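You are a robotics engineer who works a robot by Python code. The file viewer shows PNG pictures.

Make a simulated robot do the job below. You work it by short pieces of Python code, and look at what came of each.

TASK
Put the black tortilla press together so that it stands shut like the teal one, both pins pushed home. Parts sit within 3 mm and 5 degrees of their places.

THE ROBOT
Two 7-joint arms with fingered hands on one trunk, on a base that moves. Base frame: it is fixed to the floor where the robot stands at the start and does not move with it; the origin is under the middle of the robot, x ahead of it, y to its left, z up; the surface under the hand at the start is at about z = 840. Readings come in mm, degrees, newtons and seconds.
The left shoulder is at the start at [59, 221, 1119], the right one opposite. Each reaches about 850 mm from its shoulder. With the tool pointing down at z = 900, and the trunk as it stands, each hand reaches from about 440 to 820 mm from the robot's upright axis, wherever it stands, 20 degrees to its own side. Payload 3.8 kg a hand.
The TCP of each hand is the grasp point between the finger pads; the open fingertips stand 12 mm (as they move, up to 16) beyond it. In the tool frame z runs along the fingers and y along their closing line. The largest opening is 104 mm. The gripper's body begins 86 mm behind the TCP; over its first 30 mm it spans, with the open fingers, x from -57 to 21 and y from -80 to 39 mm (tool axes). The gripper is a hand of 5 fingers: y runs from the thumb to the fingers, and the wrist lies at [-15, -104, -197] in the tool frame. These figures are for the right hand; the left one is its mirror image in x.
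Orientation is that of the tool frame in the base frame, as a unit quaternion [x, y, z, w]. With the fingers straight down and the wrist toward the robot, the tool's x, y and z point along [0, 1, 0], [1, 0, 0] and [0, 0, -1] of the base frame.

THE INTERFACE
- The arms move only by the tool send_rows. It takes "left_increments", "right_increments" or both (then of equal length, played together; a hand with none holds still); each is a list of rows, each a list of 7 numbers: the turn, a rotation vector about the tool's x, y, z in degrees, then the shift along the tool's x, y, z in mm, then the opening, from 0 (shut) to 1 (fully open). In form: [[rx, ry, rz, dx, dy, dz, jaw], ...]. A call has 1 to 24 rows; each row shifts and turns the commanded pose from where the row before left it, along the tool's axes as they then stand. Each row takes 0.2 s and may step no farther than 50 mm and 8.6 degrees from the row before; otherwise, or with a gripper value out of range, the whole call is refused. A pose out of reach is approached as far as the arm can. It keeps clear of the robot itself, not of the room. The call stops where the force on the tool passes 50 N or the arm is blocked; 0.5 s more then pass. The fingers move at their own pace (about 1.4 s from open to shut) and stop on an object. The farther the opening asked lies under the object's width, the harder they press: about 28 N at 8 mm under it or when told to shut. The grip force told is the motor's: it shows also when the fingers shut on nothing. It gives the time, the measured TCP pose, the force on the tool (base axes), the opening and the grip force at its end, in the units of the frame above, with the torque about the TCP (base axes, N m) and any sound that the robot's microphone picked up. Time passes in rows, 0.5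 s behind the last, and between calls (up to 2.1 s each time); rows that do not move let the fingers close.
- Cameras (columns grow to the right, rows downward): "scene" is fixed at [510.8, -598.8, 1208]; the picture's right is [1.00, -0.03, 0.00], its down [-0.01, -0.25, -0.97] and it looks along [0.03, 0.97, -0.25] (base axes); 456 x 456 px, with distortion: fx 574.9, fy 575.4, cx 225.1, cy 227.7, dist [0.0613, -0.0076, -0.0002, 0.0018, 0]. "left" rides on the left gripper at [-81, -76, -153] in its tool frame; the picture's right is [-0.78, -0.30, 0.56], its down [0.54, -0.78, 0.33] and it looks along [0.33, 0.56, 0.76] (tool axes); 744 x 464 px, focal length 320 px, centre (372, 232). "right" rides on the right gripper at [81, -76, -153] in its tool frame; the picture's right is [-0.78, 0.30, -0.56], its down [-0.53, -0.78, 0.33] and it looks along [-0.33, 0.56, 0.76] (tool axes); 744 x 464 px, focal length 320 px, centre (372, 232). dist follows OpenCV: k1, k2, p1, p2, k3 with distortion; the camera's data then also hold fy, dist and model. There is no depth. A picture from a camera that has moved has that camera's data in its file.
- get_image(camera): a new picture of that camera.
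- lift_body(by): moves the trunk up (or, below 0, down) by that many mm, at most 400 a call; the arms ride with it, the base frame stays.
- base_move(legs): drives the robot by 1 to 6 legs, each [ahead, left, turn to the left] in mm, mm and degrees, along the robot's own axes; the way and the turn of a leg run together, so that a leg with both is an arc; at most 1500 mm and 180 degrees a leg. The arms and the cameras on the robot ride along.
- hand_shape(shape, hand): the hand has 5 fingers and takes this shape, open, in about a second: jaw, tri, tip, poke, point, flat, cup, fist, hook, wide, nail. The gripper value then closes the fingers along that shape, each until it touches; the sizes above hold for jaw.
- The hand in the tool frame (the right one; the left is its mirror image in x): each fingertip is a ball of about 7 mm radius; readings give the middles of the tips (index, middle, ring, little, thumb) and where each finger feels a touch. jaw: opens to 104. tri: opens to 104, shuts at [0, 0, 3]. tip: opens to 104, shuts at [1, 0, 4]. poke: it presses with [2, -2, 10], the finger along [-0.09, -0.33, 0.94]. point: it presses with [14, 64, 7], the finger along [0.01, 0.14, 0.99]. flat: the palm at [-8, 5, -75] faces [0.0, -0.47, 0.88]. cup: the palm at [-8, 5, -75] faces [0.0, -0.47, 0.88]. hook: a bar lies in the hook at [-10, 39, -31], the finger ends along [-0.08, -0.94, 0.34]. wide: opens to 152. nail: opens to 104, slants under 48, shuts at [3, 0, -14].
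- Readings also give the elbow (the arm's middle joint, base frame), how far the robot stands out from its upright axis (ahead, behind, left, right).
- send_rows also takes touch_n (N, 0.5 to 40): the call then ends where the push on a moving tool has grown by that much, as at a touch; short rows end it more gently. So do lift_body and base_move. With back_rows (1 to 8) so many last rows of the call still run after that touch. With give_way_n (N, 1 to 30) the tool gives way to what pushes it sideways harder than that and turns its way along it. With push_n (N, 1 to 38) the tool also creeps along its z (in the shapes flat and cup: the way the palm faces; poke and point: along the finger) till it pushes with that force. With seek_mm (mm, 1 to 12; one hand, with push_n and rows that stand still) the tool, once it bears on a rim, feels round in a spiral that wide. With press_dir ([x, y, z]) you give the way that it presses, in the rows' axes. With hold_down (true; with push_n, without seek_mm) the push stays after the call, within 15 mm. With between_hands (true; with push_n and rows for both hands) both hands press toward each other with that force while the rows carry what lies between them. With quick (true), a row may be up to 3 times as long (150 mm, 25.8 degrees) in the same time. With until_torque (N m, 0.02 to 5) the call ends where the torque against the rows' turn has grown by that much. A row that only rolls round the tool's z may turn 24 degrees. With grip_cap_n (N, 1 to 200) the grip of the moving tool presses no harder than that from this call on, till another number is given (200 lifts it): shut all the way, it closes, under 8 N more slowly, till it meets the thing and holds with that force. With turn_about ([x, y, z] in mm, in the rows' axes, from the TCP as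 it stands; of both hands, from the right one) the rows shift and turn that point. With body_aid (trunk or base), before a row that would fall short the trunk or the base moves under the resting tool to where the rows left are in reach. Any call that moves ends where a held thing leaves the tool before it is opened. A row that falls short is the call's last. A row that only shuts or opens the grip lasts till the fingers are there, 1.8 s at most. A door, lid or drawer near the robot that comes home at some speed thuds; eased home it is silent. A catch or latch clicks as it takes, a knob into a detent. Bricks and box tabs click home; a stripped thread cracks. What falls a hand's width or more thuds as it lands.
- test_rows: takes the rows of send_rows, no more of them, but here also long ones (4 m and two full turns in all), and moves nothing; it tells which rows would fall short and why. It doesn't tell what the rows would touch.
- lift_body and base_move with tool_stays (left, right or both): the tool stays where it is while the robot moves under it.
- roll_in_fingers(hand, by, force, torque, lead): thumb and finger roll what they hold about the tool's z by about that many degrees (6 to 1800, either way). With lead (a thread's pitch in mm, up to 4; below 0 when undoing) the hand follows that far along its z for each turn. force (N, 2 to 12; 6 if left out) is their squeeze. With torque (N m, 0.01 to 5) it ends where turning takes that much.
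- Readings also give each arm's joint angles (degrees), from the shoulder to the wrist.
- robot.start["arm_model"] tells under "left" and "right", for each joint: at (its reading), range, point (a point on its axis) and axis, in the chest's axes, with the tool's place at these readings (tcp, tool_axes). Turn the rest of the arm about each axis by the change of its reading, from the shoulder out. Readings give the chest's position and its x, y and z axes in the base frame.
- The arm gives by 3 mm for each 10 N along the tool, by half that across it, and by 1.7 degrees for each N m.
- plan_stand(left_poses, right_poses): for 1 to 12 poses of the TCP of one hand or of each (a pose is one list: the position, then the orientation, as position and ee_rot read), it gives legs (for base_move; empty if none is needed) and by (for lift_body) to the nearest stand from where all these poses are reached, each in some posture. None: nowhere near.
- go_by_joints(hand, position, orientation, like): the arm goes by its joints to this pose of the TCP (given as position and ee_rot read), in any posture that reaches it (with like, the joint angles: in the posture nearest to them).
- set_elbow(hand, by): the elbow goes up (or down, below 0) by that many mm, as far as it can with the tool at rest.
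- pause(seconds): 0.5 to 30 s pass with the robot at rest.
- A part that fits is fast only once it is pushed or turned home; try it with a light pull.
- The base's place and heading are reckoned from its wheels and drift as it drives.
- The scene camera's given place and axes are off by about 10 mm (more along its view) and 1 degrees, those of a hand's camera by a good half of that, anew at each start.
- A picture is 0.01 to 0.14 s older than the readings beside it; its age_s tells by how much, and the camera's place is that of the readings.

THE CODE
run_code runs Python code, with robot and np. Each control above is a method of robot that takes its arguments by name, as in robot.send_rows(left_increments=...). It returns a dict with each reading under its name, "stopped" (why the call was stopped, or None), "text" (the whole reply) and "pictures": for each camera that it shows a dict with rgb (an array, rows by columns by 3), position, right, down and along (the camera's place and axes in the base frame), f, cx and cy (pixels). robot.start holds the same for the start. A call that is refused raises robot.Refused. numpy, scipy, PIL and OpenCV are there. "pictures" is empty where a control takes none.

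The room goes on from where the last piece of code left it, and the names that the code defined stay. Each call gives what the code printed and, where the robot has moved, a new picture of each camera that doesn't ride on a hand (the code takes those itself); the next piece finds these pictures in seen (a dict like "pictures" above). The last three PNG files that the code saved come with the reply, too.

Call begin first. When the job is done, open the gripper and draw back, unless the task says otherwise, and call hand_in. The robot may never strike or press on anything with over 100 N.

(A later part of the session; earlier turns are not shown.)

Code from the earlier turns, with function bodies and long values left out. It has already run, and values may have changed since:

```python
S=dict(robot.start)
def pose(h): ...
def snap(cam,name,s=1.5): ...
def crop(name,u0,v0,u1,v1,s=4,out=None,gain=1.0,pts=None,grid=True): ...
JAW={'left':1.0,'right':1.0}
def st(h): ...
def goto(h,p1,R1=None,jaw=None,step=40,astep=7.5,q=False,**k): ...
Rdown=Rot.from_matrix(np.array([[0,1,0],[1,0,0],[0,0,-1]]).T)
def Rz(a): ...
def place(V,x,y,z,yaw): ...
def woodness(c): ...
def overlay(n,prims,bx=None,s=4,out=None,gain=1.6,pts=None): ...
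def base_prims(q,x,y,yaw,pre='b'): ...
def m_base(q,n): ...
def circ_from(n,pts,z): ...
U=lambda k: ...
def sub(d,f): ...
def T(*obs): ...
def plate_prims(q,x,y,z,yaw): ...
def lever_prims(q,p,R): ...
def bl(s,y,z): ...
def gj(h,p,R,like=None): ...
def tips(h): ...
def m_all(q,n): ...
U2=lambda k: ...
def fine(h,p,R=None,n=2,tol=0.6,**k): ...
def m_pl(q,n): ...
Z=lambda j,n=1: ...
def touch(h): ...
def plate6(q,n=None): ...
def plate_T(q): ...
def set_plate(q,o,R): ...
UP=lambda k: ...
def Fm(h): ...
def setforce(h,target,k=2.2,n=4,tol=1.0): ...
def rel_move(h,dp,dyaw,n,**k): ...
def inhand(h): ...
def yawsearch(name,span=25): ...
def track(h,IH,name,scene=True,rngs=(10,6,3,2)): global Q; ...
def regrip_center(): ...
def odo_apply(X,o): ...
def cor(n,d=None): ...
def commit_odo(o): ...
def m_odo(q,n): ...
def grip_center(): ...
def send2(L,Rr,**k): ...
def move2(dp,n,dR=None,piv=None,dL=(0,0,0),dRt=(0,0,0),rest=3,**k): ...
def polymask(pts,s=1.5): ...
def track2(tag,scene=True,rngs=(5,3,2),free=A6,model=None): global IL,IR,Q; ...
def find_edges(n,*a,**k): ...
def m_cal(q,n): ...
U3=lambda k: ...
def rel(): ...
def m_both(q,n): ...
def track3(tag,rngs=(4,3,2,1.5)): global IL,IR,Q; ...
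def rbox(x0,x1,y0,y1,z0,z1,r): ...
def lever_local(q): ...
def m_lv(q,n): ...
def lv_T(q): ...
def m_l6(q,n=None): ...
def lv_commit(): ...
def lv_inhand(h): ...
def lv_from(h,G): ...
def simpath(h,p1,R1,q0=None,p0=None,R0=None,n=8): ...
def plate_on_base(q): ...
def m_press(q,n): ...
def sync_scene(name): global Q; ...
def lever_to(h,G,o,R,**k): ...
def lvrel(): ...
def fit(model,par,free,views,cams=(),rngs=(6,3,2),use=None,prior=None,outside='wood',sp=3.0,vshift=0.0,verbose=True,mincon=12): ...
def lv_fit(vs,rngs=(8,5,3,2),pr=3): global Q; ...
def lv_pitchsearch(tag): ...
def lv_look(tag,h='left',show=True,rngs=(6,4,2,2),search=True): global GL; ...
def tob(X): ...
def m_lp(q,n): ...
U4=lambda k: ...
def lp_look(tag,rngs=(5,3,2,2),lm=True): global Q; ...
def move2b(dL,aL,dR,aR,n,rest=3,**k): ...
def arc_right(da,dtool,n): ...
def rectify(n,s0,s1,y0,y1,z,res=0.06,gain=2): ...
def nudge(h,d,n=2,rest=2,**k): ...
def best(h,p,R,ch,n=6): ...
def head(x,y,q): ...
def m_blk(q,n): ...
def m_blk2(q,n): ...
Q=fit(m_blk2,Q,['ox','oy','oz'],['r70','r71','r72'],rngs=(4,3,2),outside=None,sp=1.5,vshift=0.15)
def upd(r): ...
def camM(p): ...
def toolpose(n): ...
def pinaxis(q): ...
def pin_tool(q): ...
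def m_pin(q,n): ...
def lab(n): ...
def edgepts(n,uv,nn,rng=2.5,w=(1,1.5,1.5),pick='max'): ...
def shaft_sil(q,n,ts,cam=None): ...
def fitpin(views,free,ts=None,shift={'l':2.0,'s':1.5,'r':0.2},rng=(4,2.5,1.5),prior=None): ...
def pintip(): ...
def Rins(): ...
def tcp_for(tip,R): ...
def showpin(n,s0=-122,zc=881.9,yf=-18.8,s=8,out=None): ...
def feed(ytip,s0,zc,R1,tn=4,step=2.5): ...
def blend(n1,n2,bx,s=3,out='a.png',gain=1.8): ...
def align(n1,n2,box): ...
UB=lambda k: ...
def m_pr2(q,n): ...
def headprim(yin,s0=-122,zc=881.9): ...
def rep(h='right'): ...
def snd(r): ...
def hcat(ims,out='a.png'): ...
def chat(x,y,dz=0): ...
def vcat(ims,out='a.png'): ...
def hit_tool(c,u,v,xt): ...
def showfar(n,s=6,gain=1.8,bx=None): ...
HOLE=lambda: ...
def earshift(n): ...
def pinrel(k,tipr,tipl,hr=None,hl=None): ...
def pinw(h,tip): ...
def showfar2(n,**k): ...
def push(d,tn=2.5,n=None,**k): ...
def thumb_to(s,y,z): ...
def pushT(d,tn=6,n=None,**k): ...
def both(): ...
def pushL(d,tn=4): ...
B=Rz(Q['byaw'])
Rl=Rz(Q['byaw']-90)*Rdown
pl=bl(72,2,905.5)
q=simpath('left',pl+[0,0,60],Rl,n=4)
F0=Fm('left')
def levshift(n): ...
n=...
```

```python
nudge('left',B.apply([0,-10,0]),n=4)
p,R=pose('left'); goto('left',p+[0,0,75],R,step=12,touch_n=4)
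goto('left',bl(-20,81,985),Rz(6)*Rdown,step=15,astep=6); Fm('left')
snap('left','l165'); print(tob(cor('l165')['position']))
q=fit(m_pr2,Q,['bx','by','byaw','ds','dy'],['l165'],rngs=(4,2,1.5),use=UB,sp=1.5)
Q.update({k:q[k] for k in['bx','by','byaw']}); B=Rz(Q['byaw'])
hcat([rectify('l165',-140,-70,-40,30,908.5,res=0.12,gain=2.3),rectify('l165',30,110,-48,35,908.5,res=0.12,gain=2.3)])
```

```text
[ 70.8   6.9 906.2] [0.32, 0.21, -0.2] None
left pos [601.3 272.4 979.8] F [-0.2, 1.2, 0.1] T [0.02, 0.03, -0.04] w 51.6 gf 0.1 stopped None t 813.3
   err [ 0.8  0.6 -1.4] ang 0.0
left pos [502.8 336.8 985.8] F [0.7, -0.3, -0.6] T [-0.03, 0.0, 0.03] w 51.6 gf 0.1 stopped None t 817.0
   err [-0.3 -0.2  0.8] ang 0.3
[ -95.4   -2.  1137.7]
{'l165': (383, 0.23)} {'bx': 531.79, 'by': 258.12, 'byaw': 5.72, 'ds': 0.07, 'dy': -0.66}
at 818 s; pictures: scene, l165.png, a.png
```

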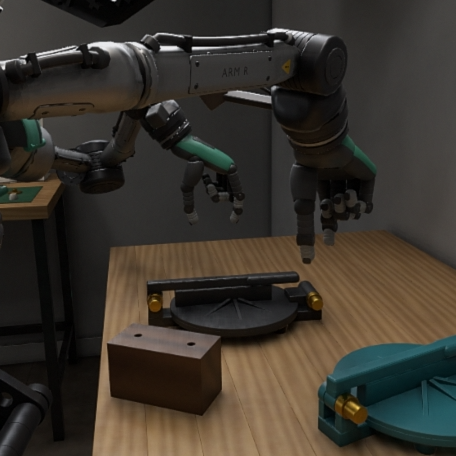

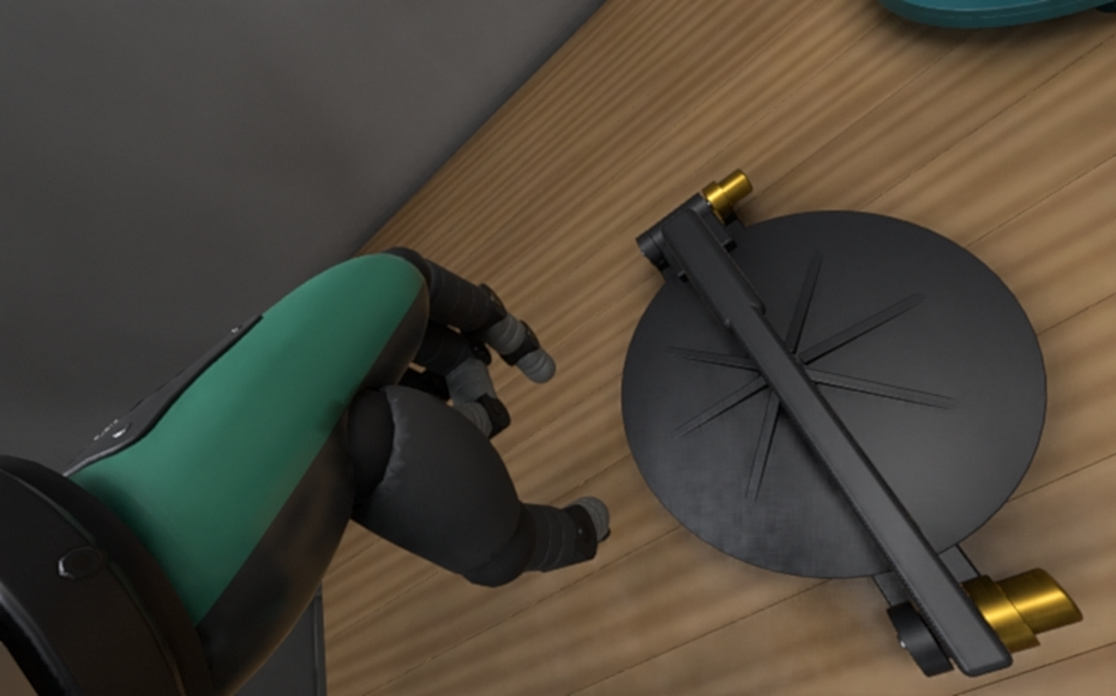

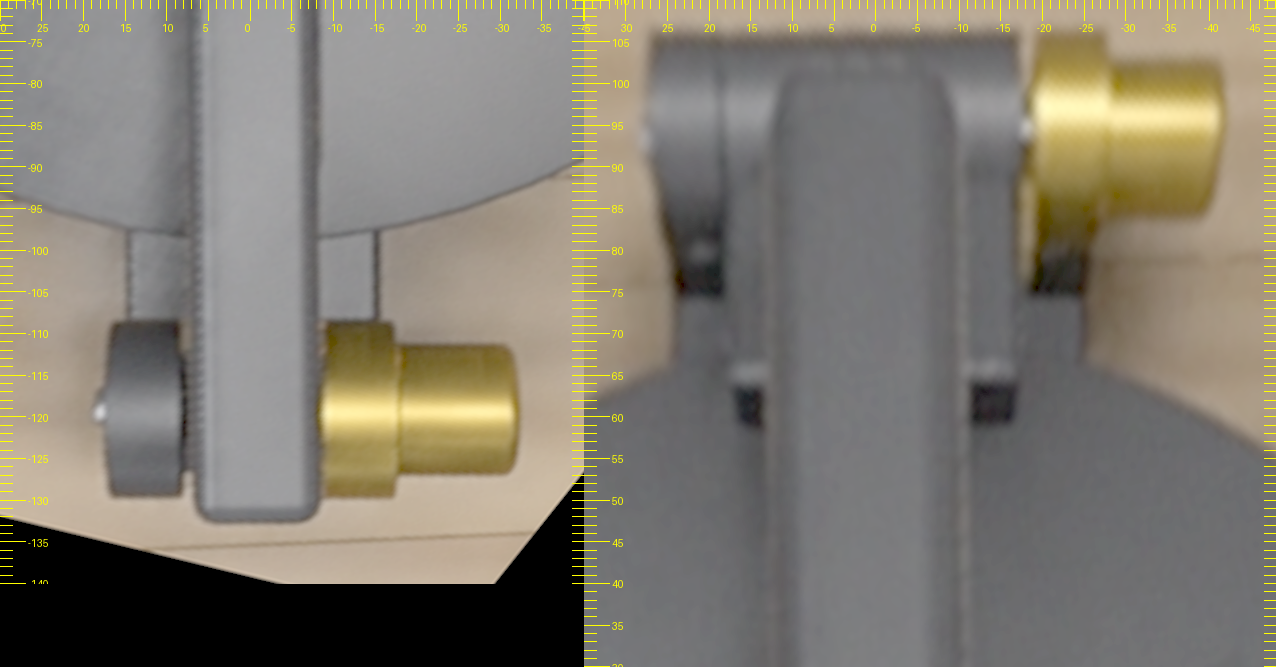

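```python
p,R=pose('left'); goto('left',p+[20,60,50],R,step=15)
for h in('left','right'):
    upd(robot.hand_shape(shape='jaw',hand=h)); JAW[h]=1
r=upd(robot.base_move(legs=[[-150,0,0]])); print(r['stopped'],S['robot x, y, heading']); st('left'); st('right')
upd(robot.pause(seconds=2))
snap('scene','s170',0); snap('right','r170'); 
vcat([crop('s170',130,262,340,345,s=5,gain=1.8,out='a.png'),crop('s170',300,325,456,456,s=5,gain=1.6,out='a.png')])
blend('s108','s170',(90,260,456,456),s=3,out='b.png')
```

```text
left pos [ 522.5  394.6 1035.1] F [-0.1, 0.3, 0.4] T [0.01, -0.02, 0.0] w 51.6 gf 0.1 stopped None t 819.3
   err [-0.5 -1.9 -0.3] ang 0.1
None [-78.4, 136.4, -0.0]
left pos [ 369.5  396.6 1036.9] F [0.5, 0.3, 0.3] T [0.0, -0.03, 0.03] w 97.9 gf 0.1 stopped None t 823.0
right pos [ 469.5   41.4 1022.3] F [-0.3, 0.4, -0.3] T [-0.01, -0.04, 0.0] w 97.4 gf 0.1 stopped None t 823.0
at 825 s; pictures: scene, r170.png, a.png, b.png
```

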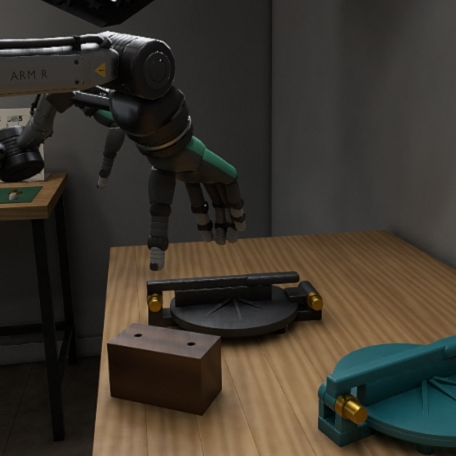

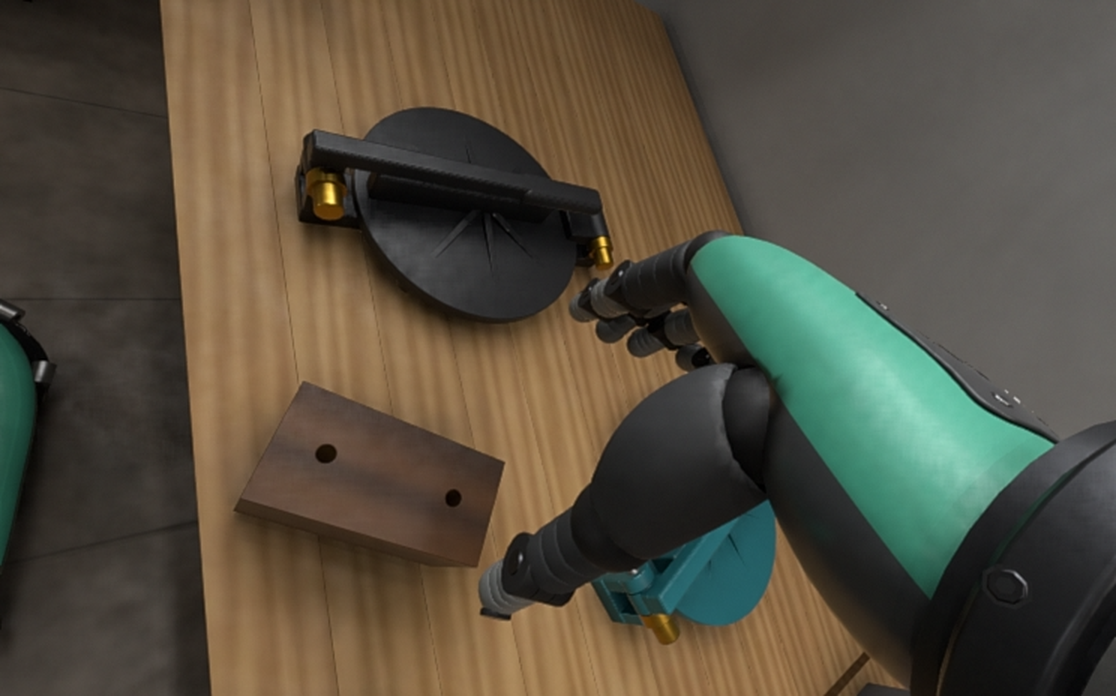

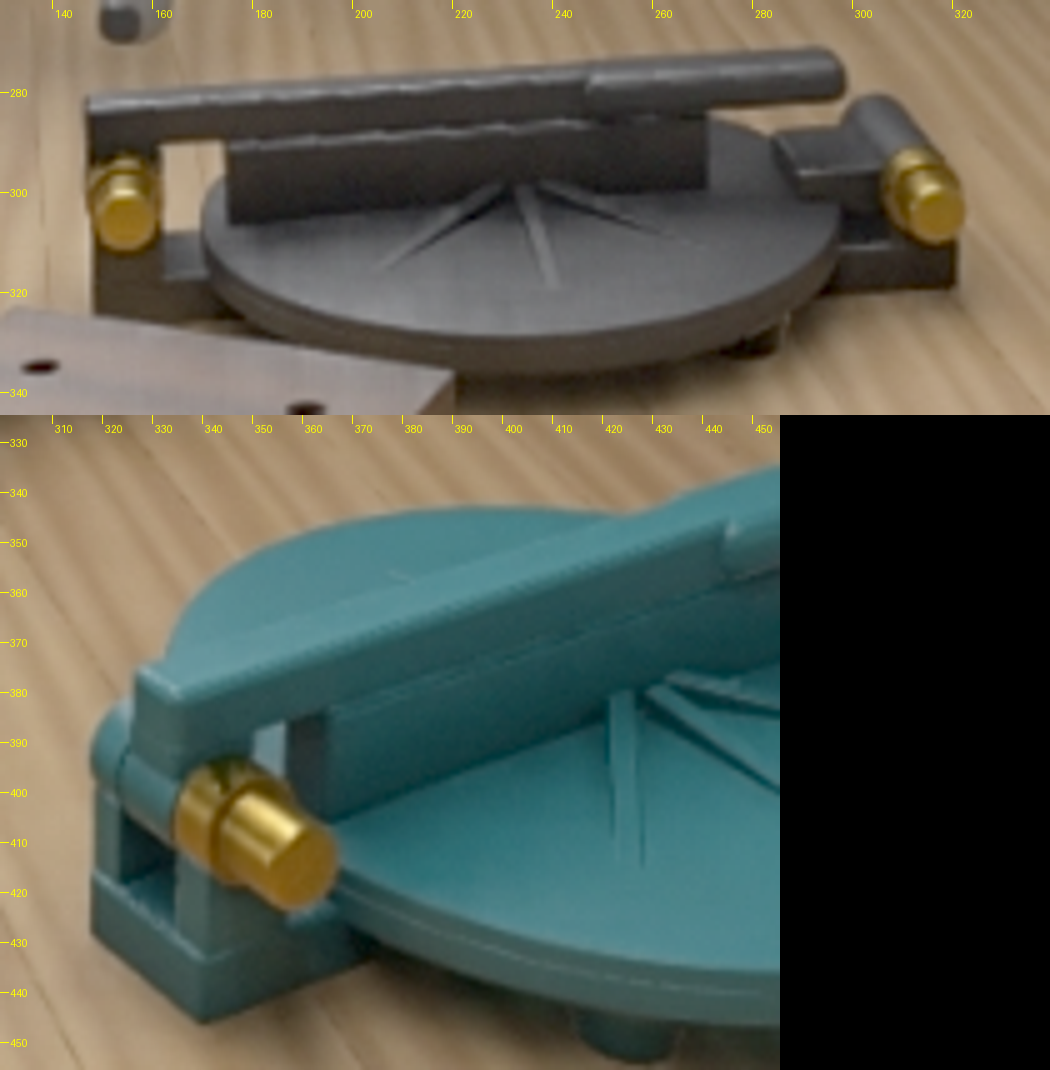

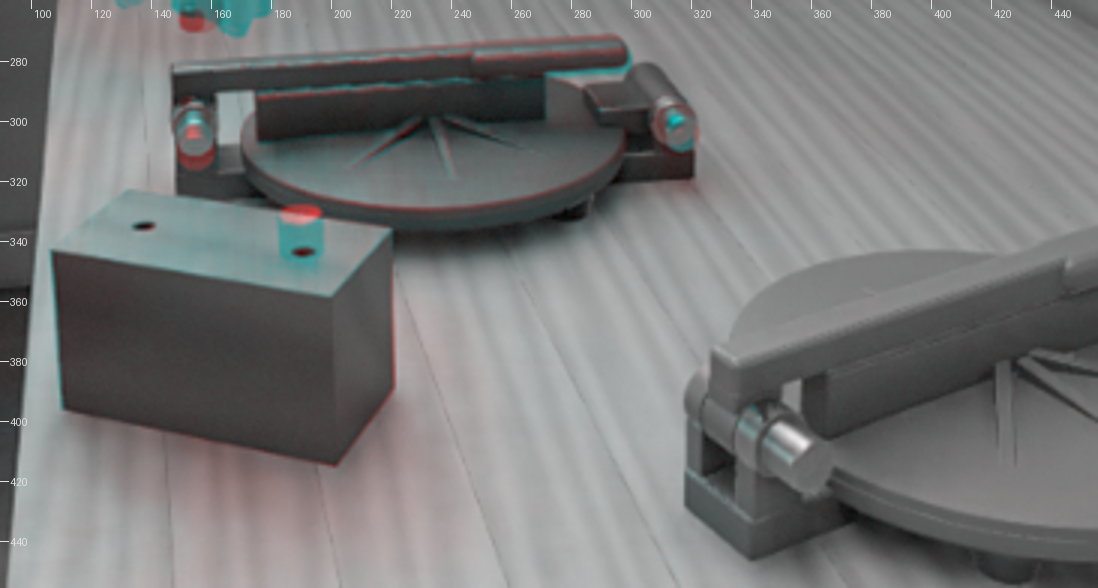

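Request:
hand_in()

```text
Handed in.
```

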